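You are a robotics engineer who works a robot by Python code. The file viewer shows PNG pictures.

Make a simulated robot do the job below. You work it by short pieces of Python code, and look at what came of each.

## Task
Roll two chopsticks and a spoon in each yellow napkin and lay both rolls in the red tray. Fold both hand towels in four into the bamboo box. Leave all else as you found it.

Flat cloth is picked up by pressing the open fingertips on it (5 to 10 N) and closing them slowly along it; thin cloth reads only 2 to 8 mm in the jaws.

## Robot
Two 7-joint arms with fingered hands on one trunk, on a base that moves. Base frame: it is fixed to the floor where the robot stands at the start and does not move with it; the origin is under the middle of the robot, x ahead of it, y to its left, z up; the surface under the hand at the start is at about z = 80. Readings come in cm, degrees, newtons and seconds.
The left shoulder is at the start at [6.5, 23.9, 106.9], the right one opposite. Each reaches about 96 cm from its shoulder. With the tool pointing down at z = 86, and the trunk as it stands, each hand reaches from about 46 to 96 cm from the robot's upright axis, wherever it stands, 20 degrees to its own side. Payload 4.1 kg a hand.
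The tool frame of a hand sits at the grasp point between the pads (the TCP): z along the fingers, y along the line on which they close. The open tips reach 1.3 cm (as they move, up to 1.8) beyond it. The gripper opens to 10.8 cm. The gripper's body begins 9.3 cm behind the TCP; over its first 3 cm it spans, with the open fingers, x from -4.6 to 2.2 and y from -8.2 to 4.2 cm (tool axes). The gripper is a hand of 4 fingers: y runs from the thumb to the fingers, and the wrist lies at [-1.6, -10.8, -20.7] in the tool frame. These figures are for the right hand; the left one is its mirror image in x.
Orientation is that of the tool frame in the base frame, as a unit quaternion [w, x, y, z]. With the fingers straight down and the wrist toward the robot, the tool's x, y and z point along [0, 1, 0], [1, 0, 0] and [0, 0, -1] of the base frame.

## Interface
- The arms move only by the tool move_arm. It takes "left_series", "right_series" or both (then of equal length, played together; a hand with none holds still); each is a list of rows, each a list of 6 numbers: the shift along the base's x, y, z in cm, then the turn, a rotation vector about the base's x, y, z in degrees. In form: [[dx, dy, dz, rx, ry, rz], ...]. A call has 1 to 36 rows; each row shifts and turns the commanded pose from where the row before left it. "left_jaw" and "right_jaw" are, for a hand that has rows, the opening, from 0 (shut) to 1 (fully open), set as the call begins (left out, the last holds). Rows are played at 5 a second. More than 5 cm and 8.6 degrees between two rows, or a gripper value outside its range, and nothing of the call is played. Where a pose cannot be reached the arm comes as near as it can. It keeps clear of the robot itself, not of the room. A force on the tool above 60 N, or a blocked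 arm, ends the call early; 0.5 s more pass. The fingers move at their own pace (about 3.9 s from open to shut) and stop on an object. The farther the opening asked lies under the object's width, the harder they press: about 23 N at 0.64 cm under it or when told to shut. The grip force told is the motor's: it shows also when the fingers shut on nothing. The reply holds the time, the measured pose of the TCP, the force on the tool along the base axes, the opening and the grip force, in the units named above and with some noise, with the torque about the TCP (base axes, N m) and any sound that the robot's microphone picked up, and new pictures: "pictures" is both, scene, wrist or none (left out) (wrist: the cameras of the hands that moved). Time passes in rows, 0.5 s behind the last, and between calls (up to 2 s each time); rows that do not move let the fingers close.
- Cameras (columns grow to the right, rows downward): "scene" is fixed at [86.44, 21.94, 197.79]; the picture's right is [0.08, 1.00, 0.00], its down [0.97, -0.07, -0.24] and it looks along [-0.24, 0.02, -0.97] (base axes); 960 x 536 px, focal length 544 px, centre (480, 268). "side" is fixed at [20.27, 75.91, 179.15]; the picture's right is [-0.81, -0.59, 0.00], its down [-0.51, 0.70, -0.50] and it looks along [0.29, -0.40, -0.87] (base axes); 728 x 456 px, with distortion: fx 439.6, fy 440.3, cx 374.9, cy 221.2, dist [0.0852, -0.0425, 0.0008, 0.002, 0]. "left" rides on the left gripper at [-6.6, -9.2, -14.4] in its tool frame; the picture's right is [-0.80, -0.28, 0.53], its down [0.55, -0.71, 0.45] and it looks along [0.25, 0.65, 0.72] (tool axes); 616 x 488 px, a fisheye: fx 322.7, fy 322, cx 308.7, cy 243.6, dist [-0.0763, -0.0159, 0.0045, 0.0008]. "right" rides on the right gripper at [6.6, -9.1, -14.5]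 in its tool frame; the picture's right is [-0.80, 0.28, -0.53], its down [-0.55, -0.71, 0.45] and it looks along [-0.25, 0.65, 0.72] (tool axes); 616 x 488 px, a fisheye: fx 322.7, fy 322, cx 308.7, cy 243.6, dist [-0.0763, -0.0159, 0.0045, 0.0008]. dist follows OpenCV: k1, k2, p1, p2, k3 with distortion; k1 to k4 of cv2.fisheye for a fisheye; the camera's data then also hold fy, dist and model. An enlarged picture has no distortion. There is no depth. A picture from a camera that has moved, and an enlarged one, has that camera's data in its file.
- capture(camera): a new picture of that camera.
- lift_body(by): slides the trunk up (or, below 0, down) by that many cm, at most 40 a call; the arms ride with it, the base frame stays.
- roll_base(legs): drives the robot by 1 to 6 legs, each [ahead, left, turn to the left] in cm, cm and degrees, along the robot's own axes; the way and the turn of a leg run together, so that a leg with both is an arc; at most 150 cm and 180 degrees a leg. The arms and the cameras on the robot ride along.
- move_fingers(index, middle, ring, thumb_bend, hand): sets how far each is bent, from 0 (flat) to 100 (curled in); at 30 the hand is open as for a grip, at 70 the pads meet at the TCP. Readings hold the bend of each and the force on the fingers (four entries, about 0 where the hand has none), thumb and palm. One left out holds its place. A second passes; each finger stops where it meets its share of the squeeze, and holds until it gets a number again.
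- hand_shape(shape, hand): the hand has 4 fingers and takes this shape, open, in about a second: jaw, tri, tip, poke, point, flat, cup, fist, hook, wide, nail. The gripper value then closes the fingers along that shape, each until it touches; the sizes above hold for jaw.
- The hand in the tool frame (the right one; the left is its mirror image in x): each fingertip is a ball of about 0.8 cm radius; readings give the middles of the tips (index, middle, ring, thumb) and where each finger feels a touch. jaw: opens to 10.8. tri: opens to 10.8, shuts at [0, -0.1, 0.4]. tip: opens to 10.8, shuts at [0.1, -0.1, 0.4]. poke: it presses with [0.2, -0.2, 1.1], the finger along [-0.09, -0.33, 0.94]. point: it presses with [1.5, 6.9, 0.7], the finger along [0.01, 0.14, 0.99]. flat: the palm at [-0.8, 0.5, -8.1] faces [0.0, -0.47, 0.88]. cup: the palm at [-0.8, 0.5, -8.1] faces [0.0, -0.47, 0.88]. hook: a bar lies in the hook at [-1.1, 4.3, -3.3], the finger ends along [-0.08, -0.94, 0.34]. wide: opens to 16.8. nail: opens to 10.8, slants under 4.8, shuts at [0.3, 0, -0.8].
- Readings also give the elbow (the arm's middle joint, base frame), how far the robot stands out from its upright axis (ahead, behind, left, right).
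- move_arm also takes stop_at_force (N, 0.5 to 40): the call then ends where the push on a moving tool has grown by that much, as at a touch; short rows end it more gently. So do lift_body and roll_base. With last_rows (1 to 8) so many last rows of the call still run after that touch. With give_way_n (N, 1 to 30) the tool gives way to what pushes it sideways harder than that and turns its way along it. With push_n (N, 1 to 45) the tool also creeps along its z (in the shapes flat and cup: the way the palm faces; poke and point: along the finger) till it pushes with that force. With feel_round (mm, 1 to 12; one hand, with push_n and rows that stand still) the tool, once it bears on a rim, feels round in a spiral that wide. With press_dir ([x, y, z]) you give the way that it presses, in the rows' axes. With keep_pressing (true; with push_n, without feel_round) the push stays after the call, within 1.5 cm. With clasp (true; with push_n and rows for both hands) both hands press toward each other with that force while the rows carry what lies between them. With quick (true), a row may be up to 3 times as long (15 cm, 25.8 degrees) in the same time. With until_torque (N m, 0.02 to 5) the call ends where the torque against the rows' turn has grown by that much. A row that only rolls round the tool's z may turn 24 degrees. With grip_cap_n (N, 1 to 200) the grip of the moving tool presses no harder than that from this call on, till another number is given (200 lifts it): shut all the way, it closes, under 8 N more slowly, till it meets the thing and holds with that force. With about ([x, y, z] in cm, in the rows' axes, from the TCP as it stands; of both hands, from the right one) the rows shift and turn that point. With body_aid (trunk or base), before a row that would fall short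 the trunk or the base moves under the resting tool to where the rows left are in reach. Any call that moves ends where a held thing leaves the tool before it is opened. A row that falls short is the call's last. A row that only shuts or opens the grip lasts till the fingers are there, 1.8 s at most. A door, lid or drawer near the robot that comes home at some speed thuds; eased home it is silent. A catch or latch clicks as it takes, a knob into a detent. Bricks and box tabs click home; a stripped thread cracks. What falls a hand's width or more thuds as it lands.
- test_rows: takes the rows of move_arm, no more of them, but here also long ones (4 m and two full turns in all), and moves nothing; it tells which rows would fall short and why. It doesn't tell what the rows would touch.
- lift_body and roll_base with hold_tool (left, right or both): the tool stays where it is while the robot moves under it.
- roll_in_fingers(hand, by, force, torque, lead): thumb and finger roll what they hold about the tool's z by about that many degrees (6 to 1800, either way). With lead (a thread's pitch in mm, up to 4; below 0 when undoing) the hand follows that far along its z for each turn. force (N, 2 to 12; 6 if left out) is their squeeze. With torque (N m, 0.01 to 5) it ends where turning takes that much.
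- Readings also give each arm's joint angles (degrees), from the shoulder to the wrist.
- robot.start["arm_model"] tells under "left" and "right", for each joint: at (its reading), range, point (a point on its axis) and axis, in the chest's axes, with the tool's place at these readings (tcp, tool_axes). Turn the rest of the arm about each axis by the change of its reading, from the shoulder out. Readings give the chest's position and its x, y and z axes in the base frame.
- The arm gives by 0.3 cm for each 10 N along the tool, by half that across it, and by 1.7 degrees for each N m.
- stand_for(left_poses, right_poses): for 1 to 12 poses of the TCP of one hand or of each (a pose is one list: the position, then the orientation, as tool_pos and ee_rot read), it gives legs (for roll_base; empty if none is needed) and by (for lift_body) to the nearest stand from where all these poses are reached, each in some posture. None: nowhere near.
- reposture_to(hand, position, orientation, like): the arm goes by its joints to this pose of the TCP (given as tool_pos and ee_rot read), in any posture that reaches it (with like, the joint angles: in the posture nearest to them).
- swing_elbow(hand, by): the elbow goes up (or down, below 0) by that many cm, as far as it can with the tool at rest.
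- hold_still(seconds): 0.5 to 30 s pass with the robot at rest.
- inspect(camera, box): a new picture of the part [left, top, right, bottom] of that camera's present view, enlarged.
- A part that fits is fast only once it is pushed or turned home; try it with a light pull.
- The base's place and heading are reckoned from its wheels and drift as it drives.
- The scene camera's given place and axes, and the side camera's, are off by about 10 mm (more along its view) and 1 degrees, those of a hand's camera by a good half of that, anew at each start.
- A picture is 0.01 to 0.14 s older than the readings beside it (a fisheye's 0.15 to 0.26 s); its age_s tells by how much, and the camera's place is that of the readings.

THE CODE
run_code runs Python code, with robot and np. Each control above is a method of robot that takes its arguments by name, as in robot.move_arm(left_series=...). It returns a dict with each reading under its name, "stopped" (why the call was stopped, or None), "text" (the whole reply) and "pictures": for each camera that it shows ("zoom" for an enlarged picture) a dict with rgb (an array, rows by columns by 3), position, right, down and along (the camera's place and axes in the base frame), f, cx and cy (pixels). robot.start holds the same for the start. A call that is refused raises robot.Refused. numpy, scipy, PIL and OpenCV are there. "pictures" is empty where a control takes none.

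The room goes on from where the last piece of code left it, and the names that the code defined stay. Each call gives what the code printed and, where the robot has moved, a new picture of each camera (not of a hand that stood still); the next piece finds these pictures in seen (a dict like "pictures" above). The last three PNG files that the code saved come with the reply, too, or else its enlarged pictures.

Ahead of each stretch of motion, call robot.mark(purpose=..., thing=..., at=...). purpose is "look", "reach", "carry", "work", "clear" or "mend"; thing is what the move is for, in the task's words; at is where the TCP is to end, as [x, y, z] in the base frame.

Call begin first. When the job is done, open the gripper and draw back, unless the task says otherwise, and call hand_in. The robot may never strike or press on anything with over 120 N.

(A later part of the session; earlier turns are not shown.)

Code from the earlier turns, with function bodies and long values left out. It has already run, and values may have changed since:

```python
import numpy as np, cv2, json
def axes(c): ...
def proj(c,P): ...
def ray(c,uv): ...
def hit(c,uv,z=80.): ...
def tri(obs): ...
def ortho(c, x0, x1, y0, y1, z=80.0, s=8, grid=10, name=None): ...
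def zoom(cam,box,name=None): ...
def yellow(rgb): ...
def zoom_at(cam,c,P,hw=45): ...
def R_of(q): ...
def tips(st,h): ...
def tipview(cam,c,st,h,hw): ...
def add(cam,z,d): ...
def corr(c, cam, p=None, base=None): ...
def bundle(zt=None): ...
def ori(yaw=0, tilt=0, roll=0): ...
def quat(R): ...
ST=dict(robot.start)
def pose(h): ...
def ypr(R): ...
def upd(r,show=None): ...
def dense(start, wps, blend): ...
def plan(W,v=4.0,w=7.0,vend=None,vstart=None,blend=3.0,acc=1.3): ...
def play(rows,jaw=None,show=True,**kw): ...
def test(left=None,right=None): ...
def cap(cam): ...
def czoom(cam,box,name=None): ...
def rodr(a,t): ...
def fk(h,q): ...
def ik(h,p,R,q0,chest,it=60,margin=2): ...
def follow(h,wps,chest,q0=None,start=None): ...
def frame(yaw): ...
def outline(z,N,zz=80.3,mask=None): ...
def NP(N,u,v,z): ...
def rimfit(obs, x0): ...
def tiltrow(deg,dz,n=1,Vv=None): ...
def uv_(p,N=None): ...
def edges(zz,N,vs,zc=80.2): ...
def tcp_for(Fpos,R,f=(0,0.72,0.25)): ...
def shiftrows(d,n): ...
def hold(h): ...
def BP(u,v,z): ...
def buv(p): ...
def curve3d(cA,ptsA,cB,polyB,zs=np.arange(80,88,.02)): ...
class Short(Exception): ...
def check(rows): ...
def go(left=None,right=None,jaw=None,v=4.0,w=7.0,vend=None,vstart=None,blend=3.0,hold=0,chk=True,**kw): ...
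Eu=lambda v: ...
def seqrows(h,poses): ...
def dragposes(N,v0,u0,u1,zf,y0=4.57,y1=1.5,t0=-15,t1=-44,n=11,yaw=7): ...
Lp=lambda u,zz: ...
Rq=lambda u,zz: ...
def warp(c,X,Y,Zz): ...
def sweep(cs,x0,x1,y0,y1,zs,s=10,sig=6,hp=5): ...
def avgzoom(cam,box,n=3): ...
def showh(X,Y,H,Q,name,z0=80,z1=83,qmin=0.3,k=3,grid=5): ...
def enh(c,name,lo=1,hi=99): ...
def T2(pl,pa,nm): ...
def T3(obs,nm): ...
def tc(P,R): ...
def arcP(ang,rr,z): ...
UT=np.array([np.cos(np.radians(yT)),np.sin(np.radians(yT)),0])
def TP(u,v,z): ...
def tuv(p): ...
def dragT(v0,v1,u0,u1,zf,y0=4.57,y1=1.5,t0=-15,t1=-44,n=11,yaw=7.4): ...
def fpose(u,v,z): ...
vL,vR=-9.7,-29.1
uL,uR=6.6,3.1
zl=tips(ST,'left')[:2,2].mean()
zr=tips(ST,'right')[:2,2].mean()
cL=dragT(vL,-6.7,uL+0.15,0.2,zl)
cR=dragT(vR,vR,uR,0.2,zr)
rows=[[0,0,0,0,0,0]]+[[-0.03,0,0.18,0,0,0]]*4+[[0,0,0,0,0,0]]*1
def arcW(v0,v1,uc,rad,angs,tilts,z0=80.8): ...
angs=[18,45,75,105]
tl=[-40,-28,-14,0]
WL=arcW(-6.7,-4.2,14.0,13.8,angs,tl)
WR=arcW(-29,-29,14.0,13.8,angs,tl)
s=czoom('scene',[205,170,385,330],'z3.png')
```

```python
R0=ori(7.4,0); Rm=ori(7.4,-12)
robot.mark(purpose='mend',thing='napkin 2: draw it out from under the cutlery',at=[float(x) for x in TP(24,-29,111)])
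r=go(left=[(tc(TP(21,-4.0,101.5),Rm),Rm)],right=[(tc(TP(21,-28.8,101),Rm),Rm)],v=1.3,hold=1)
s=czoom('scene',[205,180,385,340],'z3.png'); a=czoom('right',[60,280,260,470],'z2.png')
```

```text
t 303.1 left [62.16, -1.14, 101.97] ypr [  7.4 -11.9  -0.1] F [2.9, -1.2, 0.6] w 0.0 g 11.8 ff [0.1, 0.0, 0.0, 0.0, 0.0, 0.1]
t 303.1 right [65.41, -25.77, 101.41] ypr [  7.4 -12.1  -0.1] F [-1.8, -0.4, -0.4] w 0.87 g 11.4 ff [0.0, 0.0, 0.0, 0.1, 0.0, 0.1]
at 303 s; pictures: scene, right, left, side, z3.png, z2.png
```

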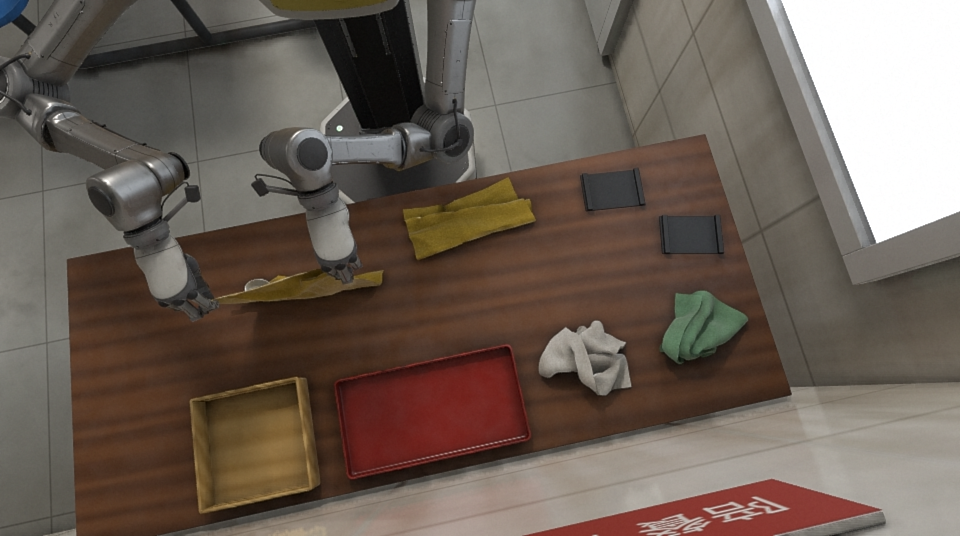

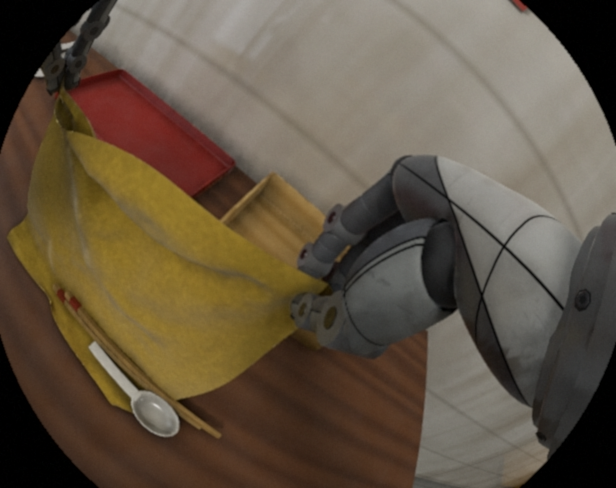

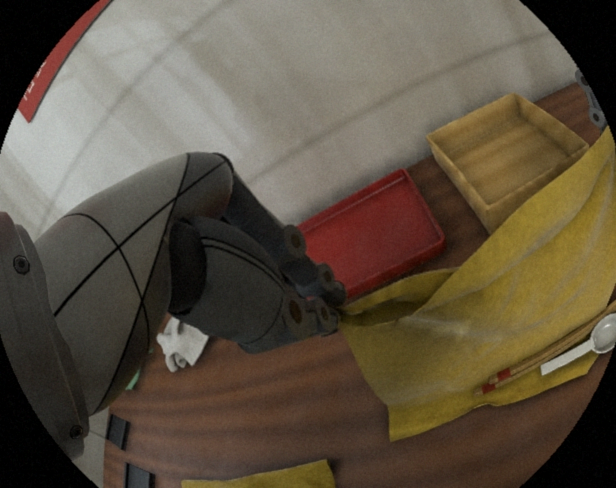

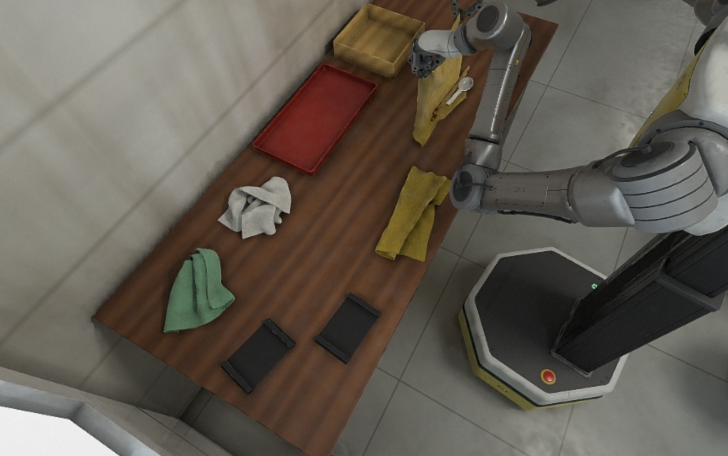

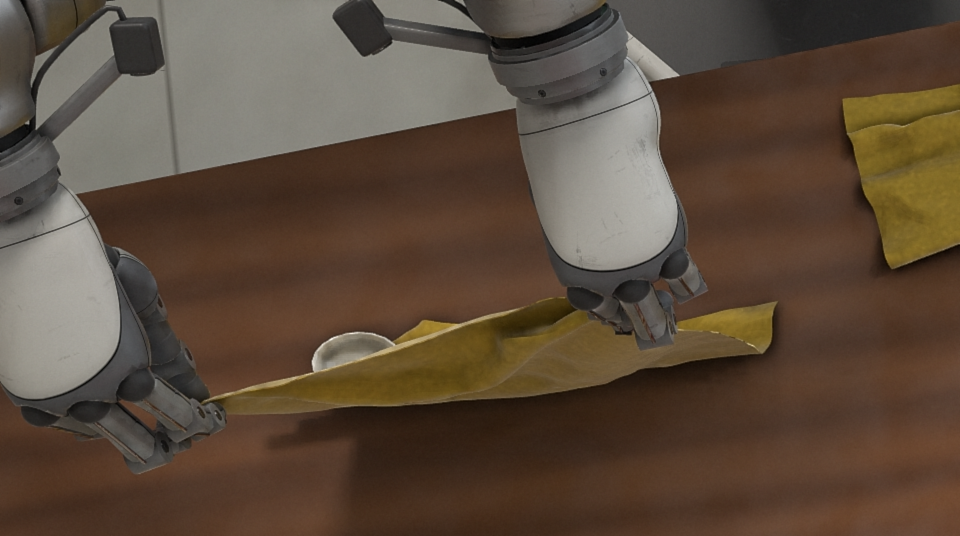

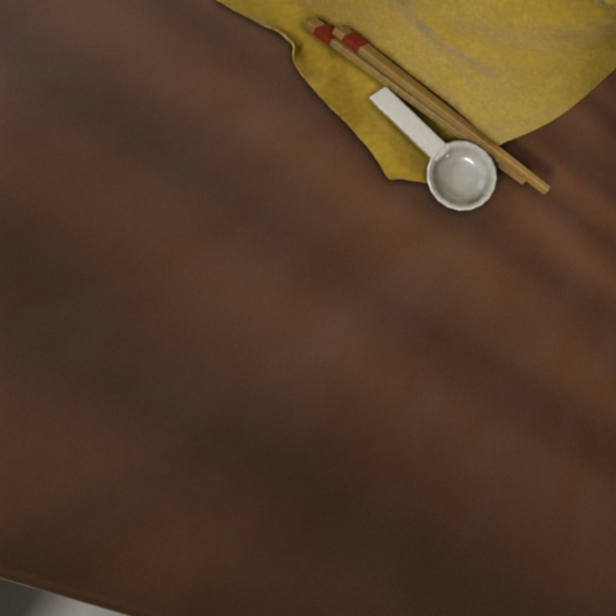

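```python
Rl=ori(0,-12)
WL=[(tc(TP(21.5,-10,98.5),Rm),Rm),(tc(TP(22.5,-24.5,98.0),Rl),Rl)]
WR=[(tc(TP(21.5,-34.8,98.0),Rm),Rm),(tc(TP(22.5,-49.3,97.5),Rm),Rm)]
robot.mark(purpose='mend',thing='cutlery of napkin 2: draw it aside on the napkin',at=[float(x) for x in WR[-1][0]])
r=go(left=WL,right=WR,v=1.8,hold=1)
a=czoom('right',[40,260,280,470],'z2.png'); b=czoom('side',[410,10,520,120],'z3.png')
```

```text
t 306.8 left [66.3, -21.37, 98.34] ypr [  0.2 -12.    0.3] F [1.3, 0.0, 2.1] w 0.0 g 12.1 ff [0.0, 0.0, 0.0, 0.1, 0.0, 0.1]
t 306.8 right [69.46, -45.91, 97.94] ypr [  7.4 -12.1  -0.1] F [-0.4, 0.5, 0.3] w 0.87 g 11.8 ff [0.0, 0.0, 0.1, 0.0, 0.0, 0.0]
at 307 s; pictures: scene, right, left, side, z2.png, z3.png
```

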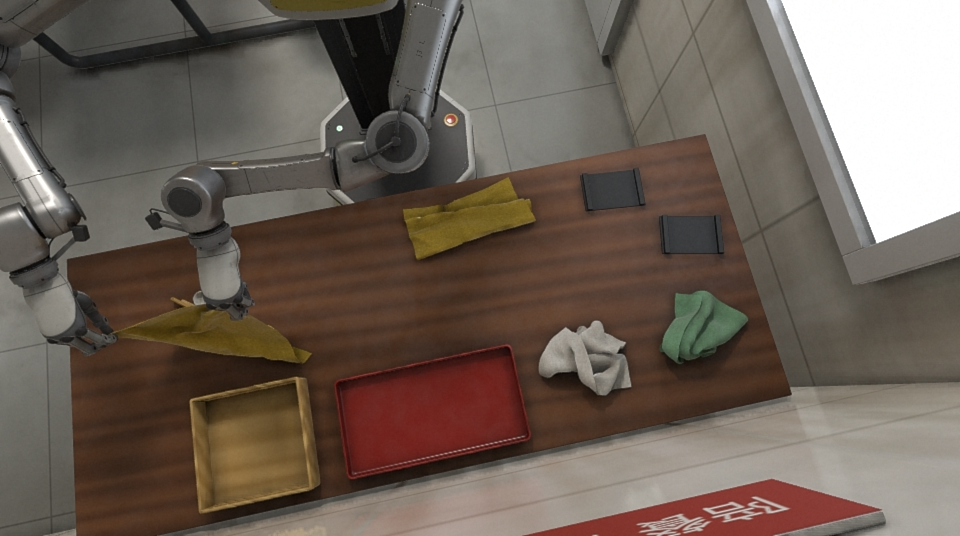

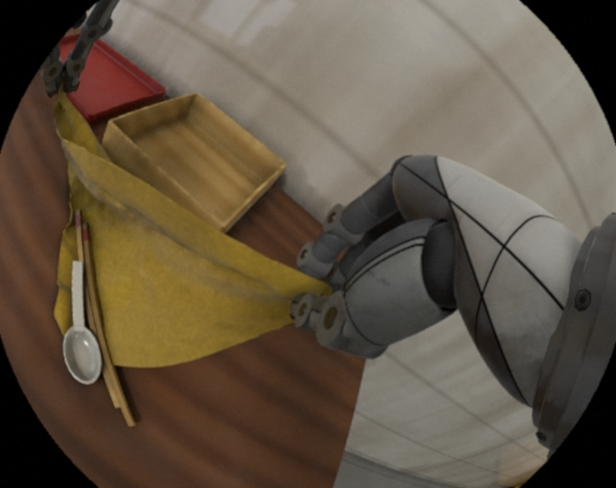

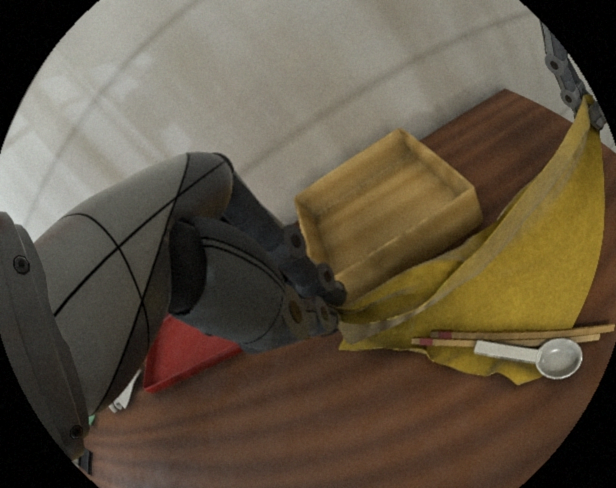

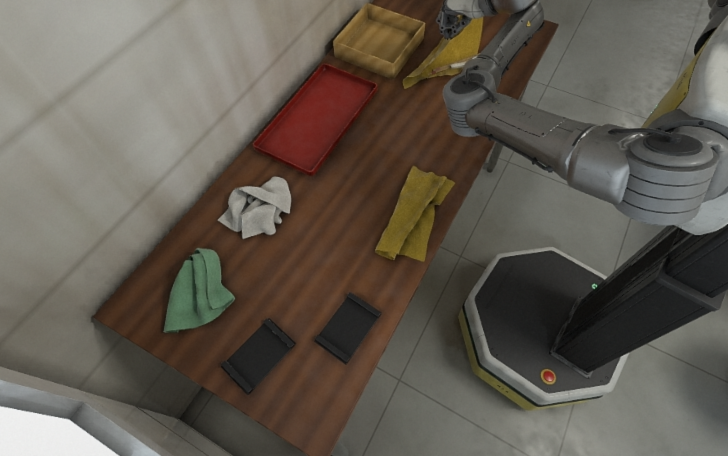

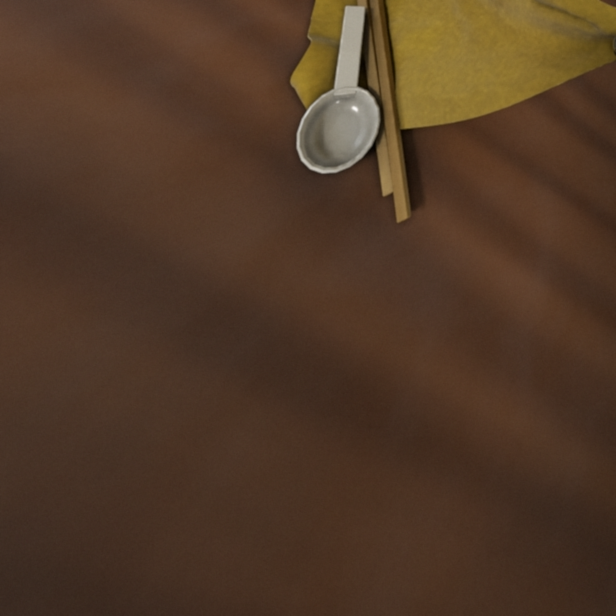

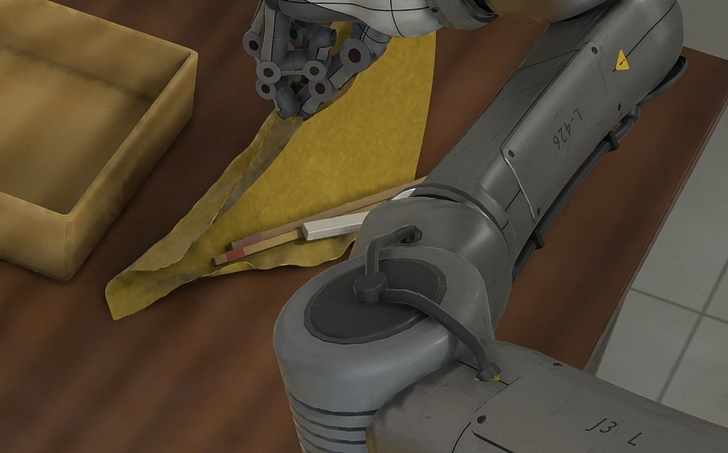

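```python
WL=[(tc(TP(24,-24.5,105),Rl),Rl),(tc(TP(26,-24.3,112.0),Rl),Rl)]
WR=[(tc(TP(23,-49.3,104.5),Rm),Rm),(tc(TP(23.5,-49.0,112.0),Rm),Rm)]
r=go(left=WL,right=WR,v=1.4,hold=2)
a=czoom('right',[20,250,260,470],'z2.png'); b=czoom('side',[400,0,520,110],'z3.png'); s=czoom('scene',[140,250,340,400],'z1.png')
```

```text
t 309.9 left [69.68, -20.7, 112.54] ypr [ -0.2 -12.   -0.2] F [2.4, 0.7, 1.5] w 0.0 g 11.7 ff [0.0, 0.1, 0.1, 0.0, 0.1, 0.1]
t 309.9 right [70.37, -45.46, 112.52] ypr [  7.2 -11.8   0.1] F [-2.2, -0.8, 0.8] w 0.87 g 12.0 ff [0.0, 0.0, 0.0, 0.0, 0.0, 0.0]
at 310 s; pictures: scene, right, left, side, z2.png, z3.png, z1.png
```

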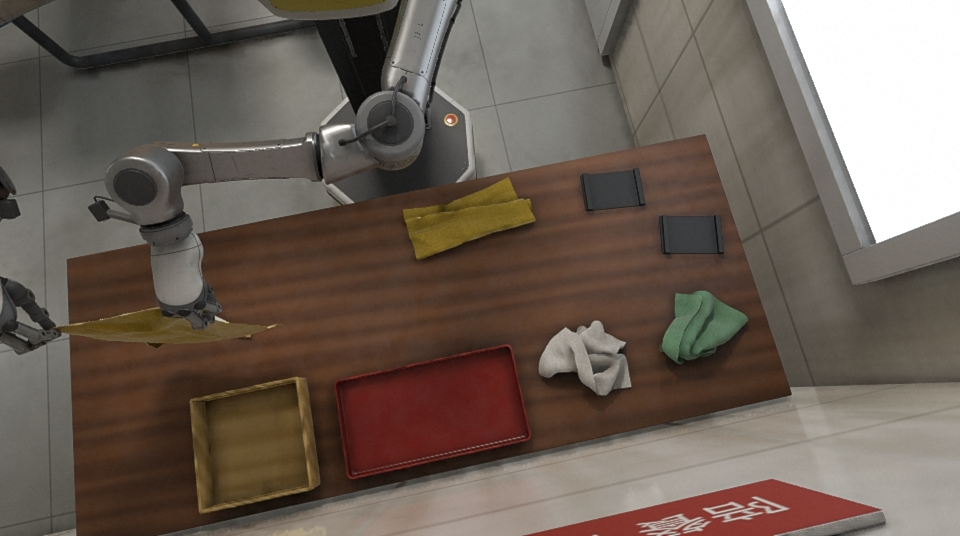

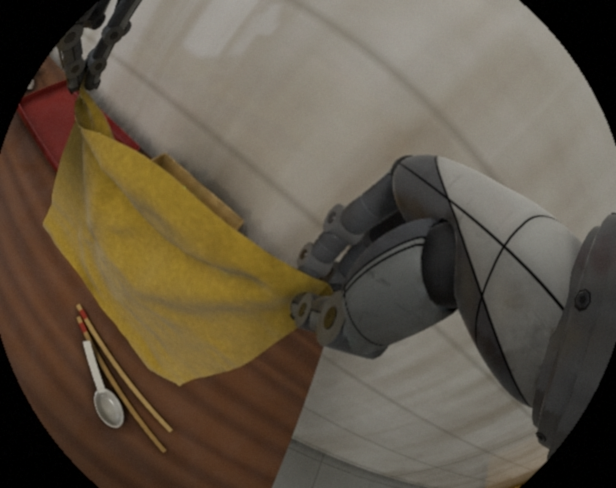

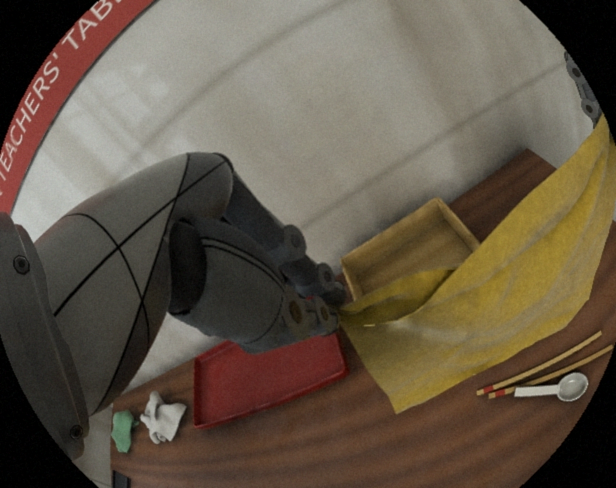

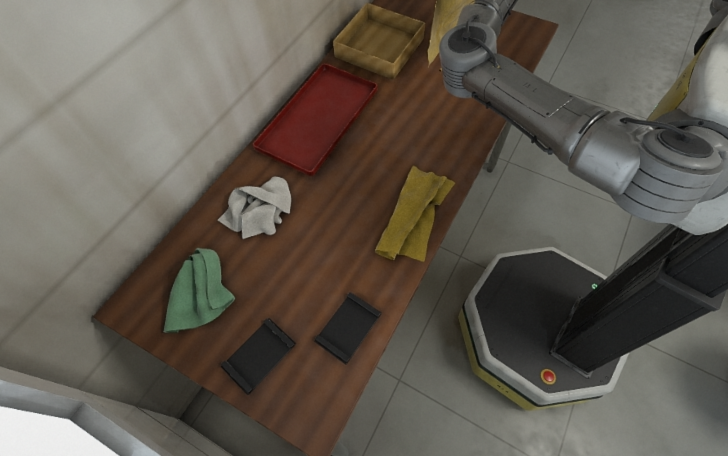

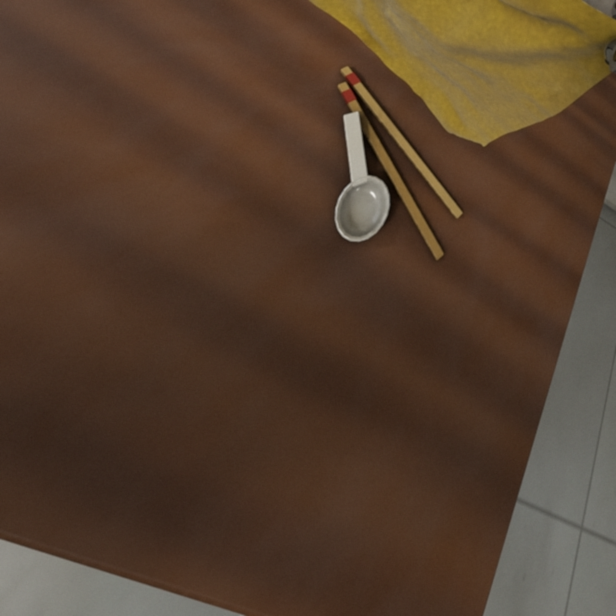

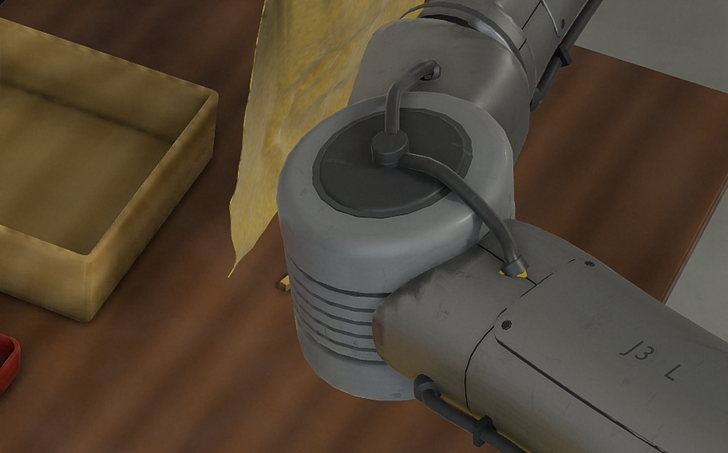

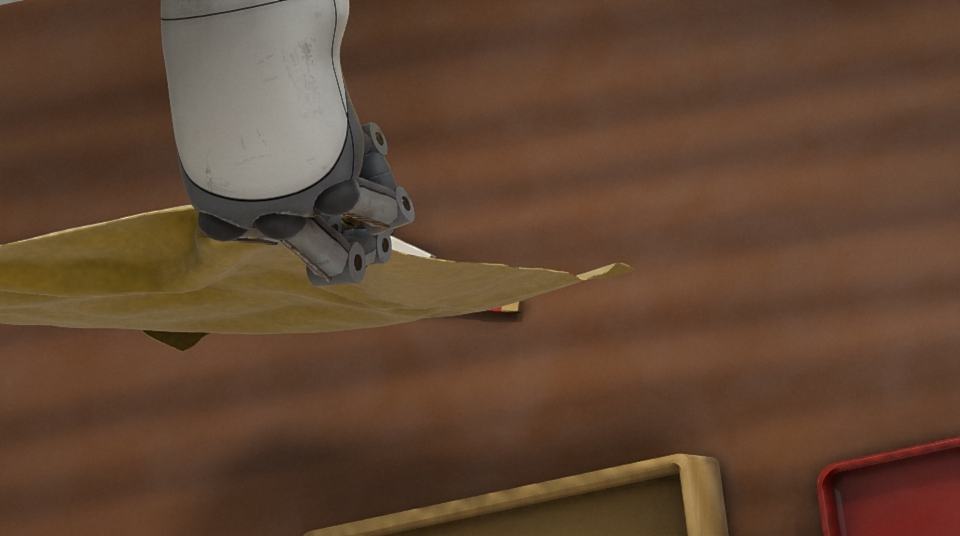

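```python
cl=cap('left'); cr=cap('right')
pl=T3([(cl,(398,413)),(cr,(44,222)),(s,(630,267))],'bottom left'); 
pr=T3([(cl,(589,299)),(cr,(180,385))],'bottom right')
print(tuv([pl,pr,hold('left'),hold('right')]))
for nm,uv in [('c1 red',(346,69)),('c1 tip',(459,216)),('c2 red',(342,85)),('c2 tip',(440,257)),('handle',(351,114)),('bowl',(362,208))]:
    P=hit(a,uv,80.7 if nm[0]=='c' else 81.4); print(nm,np.round(P,1),tuv(P))
```

```text
bottom left [ 69.12 -16.86  89.07] [0.43, 0.29, 0.24]
bottom right [ 69.81 -44.33  90.33] [0.0, 0.0]
[[ 26.23 -20.4 ]
 [ 23.38 -47.73]
 [ 25.99 -24.3 ]
 [ 23.49 -48.98]]
c1 red [[ 69.5 -26.7  80.7]] [[ 25.33 -30.18]]
c1 tip [[ 66.4 -48.1  80.7]] [[ 19.51 -51.06]]
c2 red [[ 68.1 -28.1  80.7]] [[ 23.82 -31.41]]
c2 tip [[ 63.  -49.2  80.7]] [[ 16.04 -51.69]]
handle [[ 66.6 -31.6  81.4]] [[ 21.88 -34.72]]
bowl [[ 62.  -39.9  81.4]] [[ 16.19 -42.37]]
at 310 s; pictures: none, as the robot has not moved
```

```python
vL,vR=-1.0,-25.5
WL=[(tc(TP(30,-10,112.5),Rm),Rm),(tc(TP(33.5,vL,109.0),Rm),Rm)]
WR=[(tc(TP(28,-34.6,113),Rm),Rm),(tc(TP(33.0,vR,111.5),Rm),Rm)]
robot.mark(purpose='mend',thing='napkin 2: lay it flat again',at=[float(x) for x in TP(0,vR,81.5)])
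r=go(left=WL,right=WR,v=4.0,hold=1)
s=czoom('scene',[170,270,400,420],'z1.png'); b=czoom('side',[350,20,490,160],'z3.png')
```

```text
t 312.9 left [74.1, 3.4, 109.48] ypr [  7.4 -12.    0.2] F [-0.5, 0.1, 1.6] w 0.0 g 12.3 ff [0.0, 0.0, 0.0, 0.0, 0.1, 0.1]
t 312.9 right [76.73, -20.95, 111.94] ypr [  7.3 -12.3   0.1] F [-2.9, -1.3, 1.5] w 0.87 g 12.1 ff [0.0, 0.1, 0.0, 0.0, 0.1, 0.1]
at 314 s; pictures: scene, right, left, side, z1.png, z3.png
```

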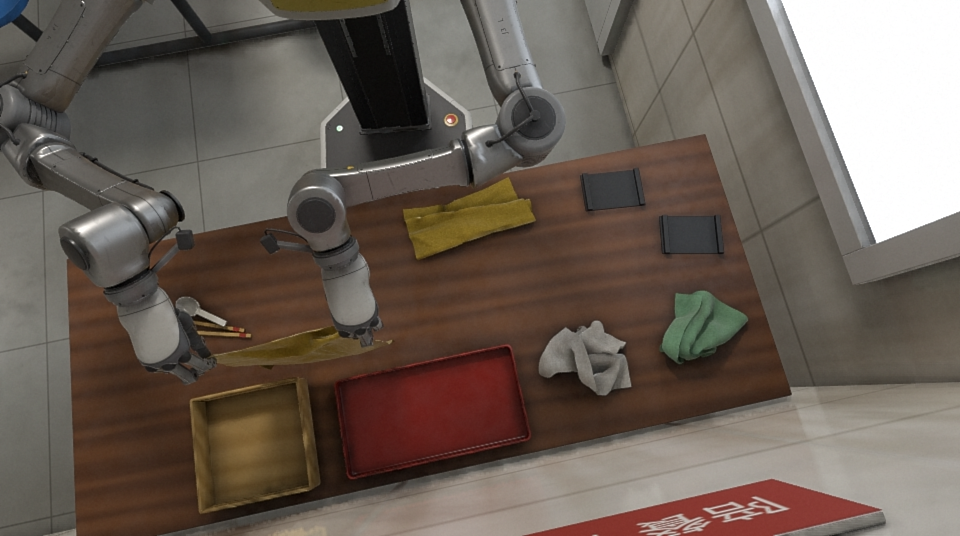

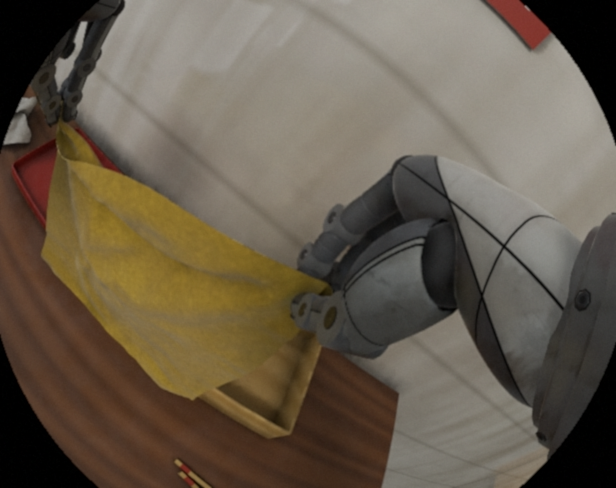

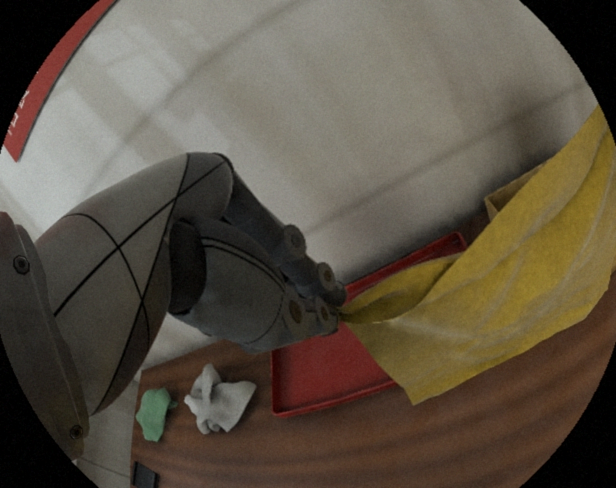

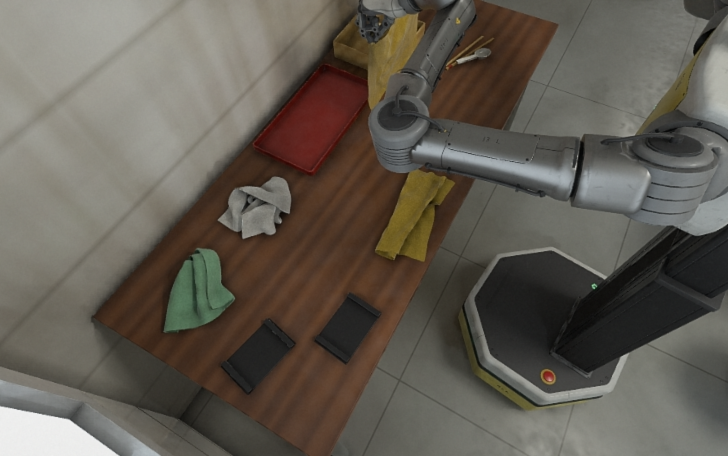

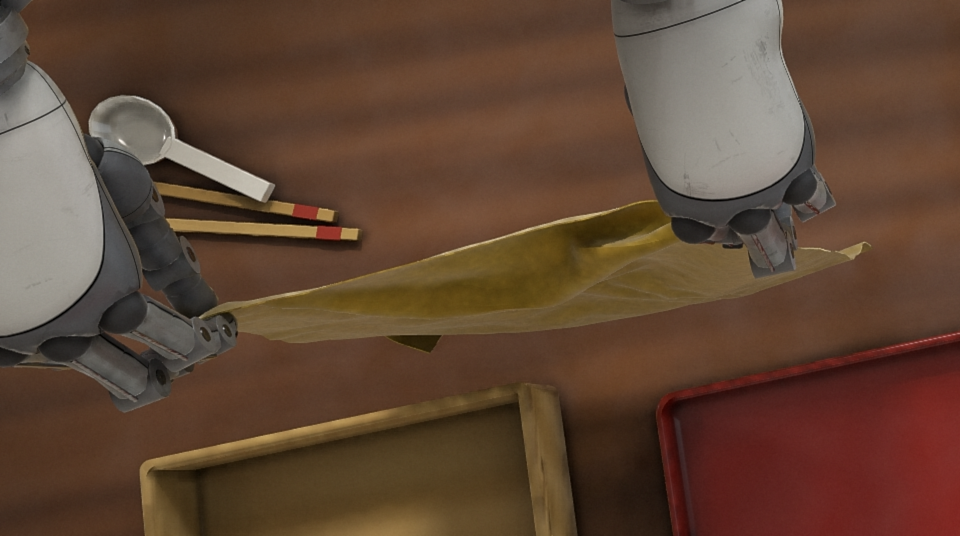

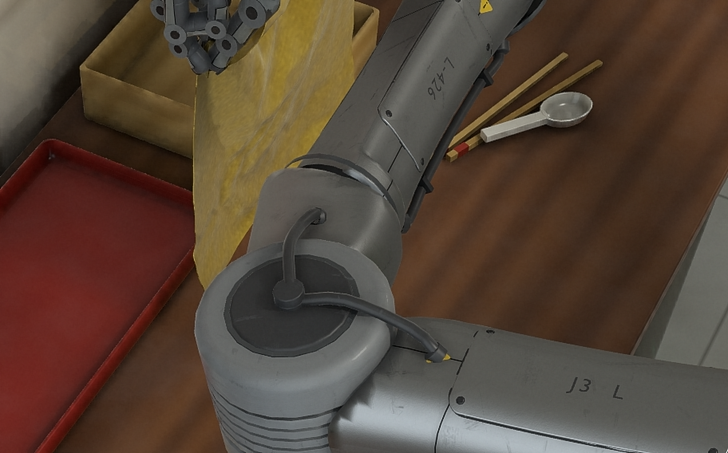

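```python
Re=ori(7.4,-28); Rq=ori(7.4,-20)
WL=[(tc(TP(31.0,vL,102.5),Rm),Rm),(tc(TP(16,vL,90),Rq),Rq),(tc(TP(2.6,vL,82.4),Re),Re)]
WR=[(tc(TP(29.5,vR,105.0),Rm),Rm),(tc(TP(13.5,vR,91.5),Rq),Rq),(tc(TP(-0.2,vR,82.2),Re),Re)]
r=go(left=WL,right=WR,v=2.6,hold=1)
s=czoom('scene',[220,160,430,360]); ortho(s,36,76,-32,12,z=80.2,s=22,grid=5,name='o1.png')
l=czoom('left',[250,180,480,400],'z1.png'); a=czoom('right',[140,180,370,400],'z2.png')
```

```text
t 318.1 left [43.3, -0.58, 82.99] ypr [  7.3 -27.7  -0.1] F [1.6, -2.1, 3.3] w 0.0 g 12.6 ff [0.0, 0.0, 0.0, 0.0, 0.0, 0.1]
t 318.1 right [43.73, -25.16, 82.76] ypr [  7.3 -27.7   0.2] F [-2.1, -2.9, 1.7] w 0.87 g 11.8 ff [0.1, 0.0, 0.0, 0.0, 0.0, 0.1]
at 318 s; pictures: scene, right, left, side, o1.png, z1.png, z2.png
```

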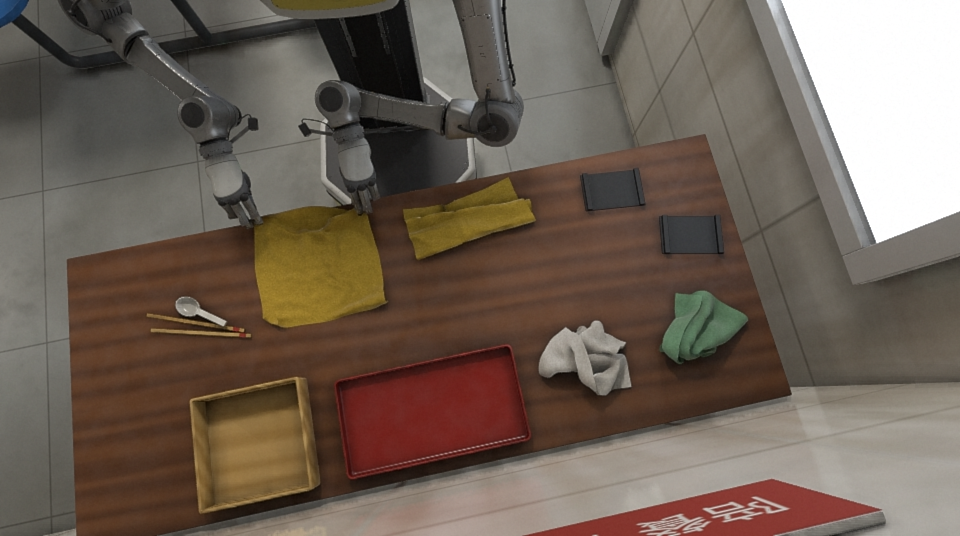

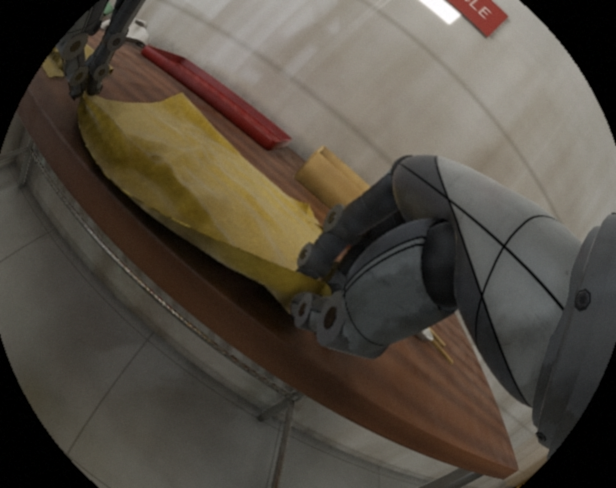

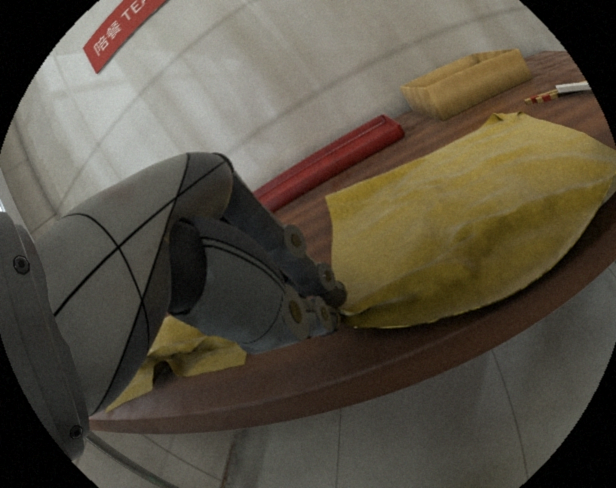

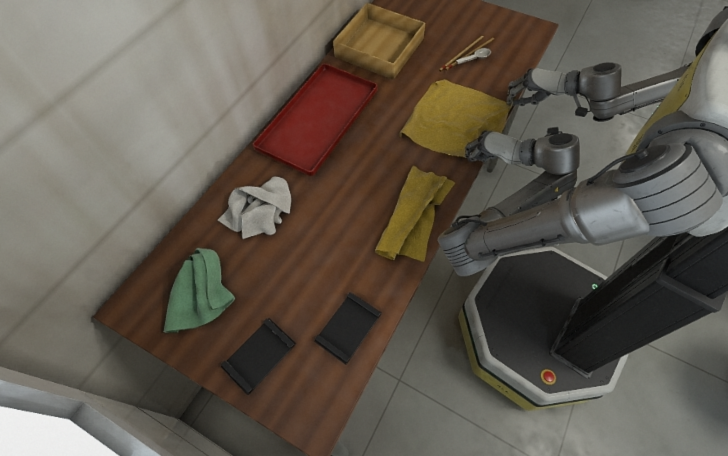

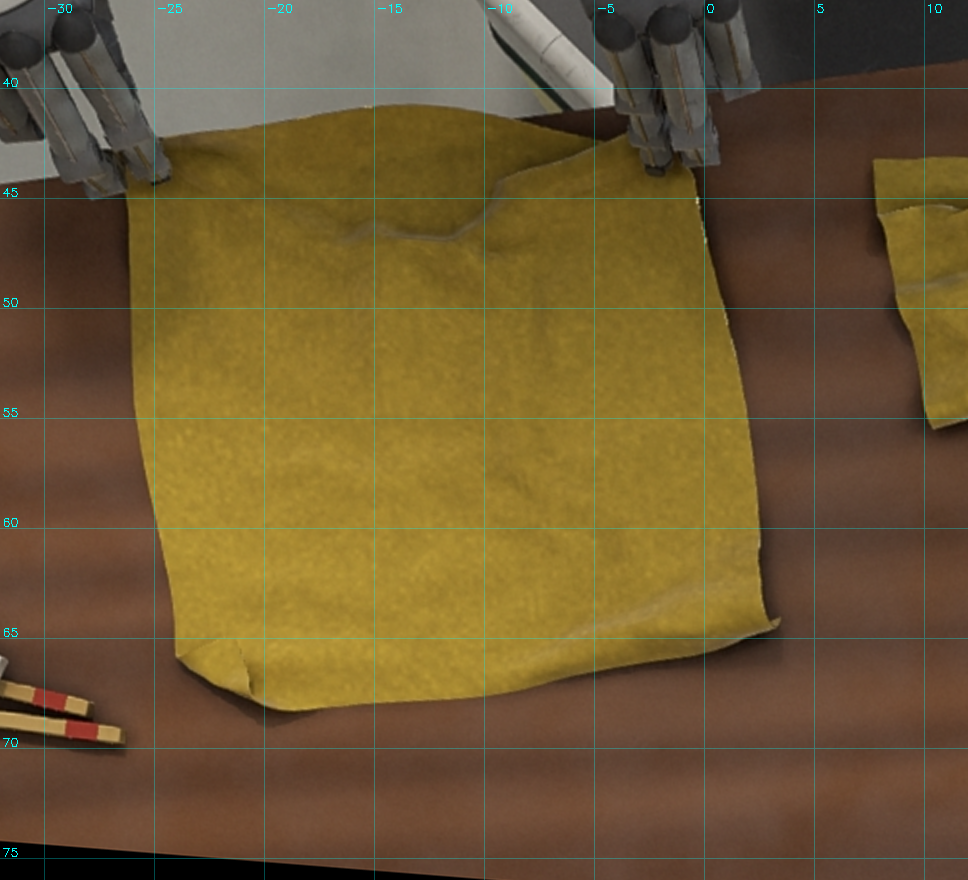

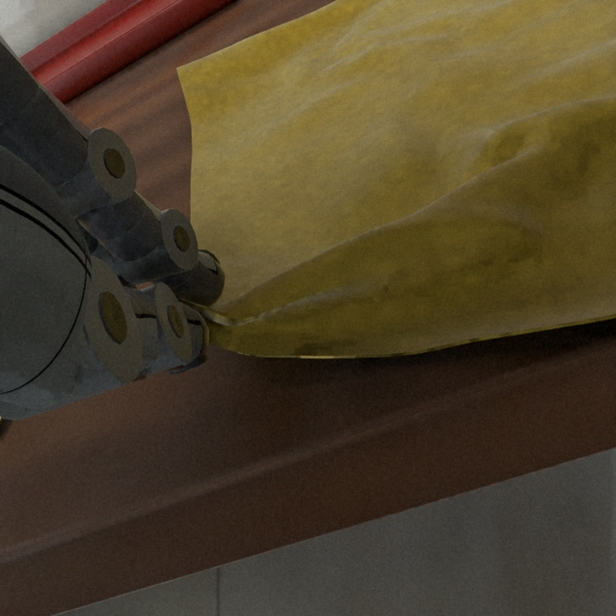

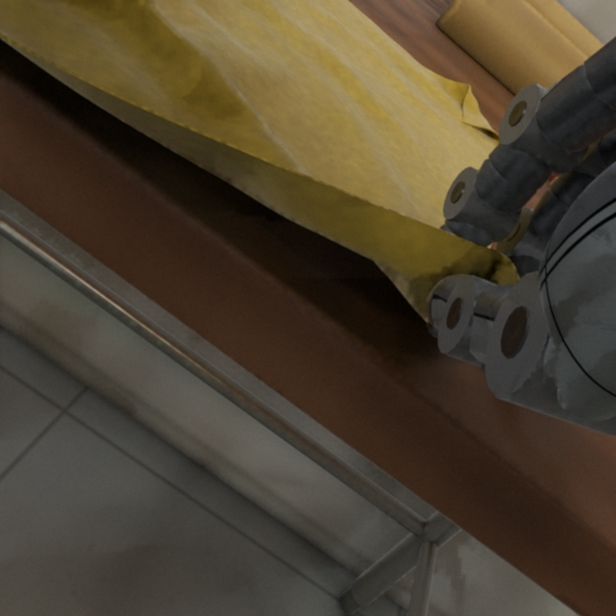

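```python
Rf=ori(7.4,-10)
pL,_=pose('left'); pR,_=pose('right')
robot.mark(purpose='clear',thing='napkin 2',at=[float(x) for x in pR-3.5*UT+[0,0,4]])
rowsL=seqrows('left',[(pL+a_*(-0.8*UT+[0,0,-0.7]),ori(7.4,-28+a_*16)) for a_ in (0.15,0.4,0.7,1.0)]+[(pL-k*UT+[0,0,-0.7],ori(7.4,-12)) for k in (2,3.4,4.6)]+[(pL-5.2*UT+[0,0,0.6],ori(7.4,-12)),(pL-5.2*UT+[0,0,2.5],ori(7.4,-13)),(pL-4.6*UT+[0,0,4],ori(7.4,-15))])
rowsR=seqrows('right',[(pR+a_*(-0.3*UT+[0,0,-0.5]),ori(7.4,-28+a_*14)) for a_ in (0.15,0.4,0.7,1.0)]+[(pR-k*UT+[0,0,-0.5],ori(7.4,-14)) for k in (1.2,2.2,3.0)]+[(pR-3.3*UT+[0,0,0.8],ori(7.4,-14)),(pR-3.2*UT+[0,0,2.8],ori(7.4,-13)),(pR-2.6*UT+[0,0,4.6],ori(7.4,-12))])
rows={'left':rowsL,'right':rowsR}; check(rows)
r=play(rows,jaw=0.35)
s=czoom('scene',[220,160,430,360]); ortho(s,36,76,-32,12,z=80.2,s=22,grid=5,name='o1.png')
s2=czoom('scene',[135,280,265,352],'z1.png'); b2=czoom('side',[425,25,505,80],'z2.png')
```

```text
t 320.9 left [38.76, -1.18, 86.96] ypr [  7.3 -14.9   0.1] F [0.7, 0.1, 0.3] w 3.71 g 0.1 ff [0.0, 0.1, 0.0, 0.0, 0.0, 0.0]
t 320.9 right [41.12, -25.51, 87.39] ypr [  7.8 -12.3  -0.3] F [-3.8, -0.2, 2.3] w 3.6 g 0.1 ff [0.0, 0.0, 0.1, 0.0, 0.0, 0.1]
at 321 s; pictures: scene, right, left, side, o1.png, z1.png, z2.png
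```

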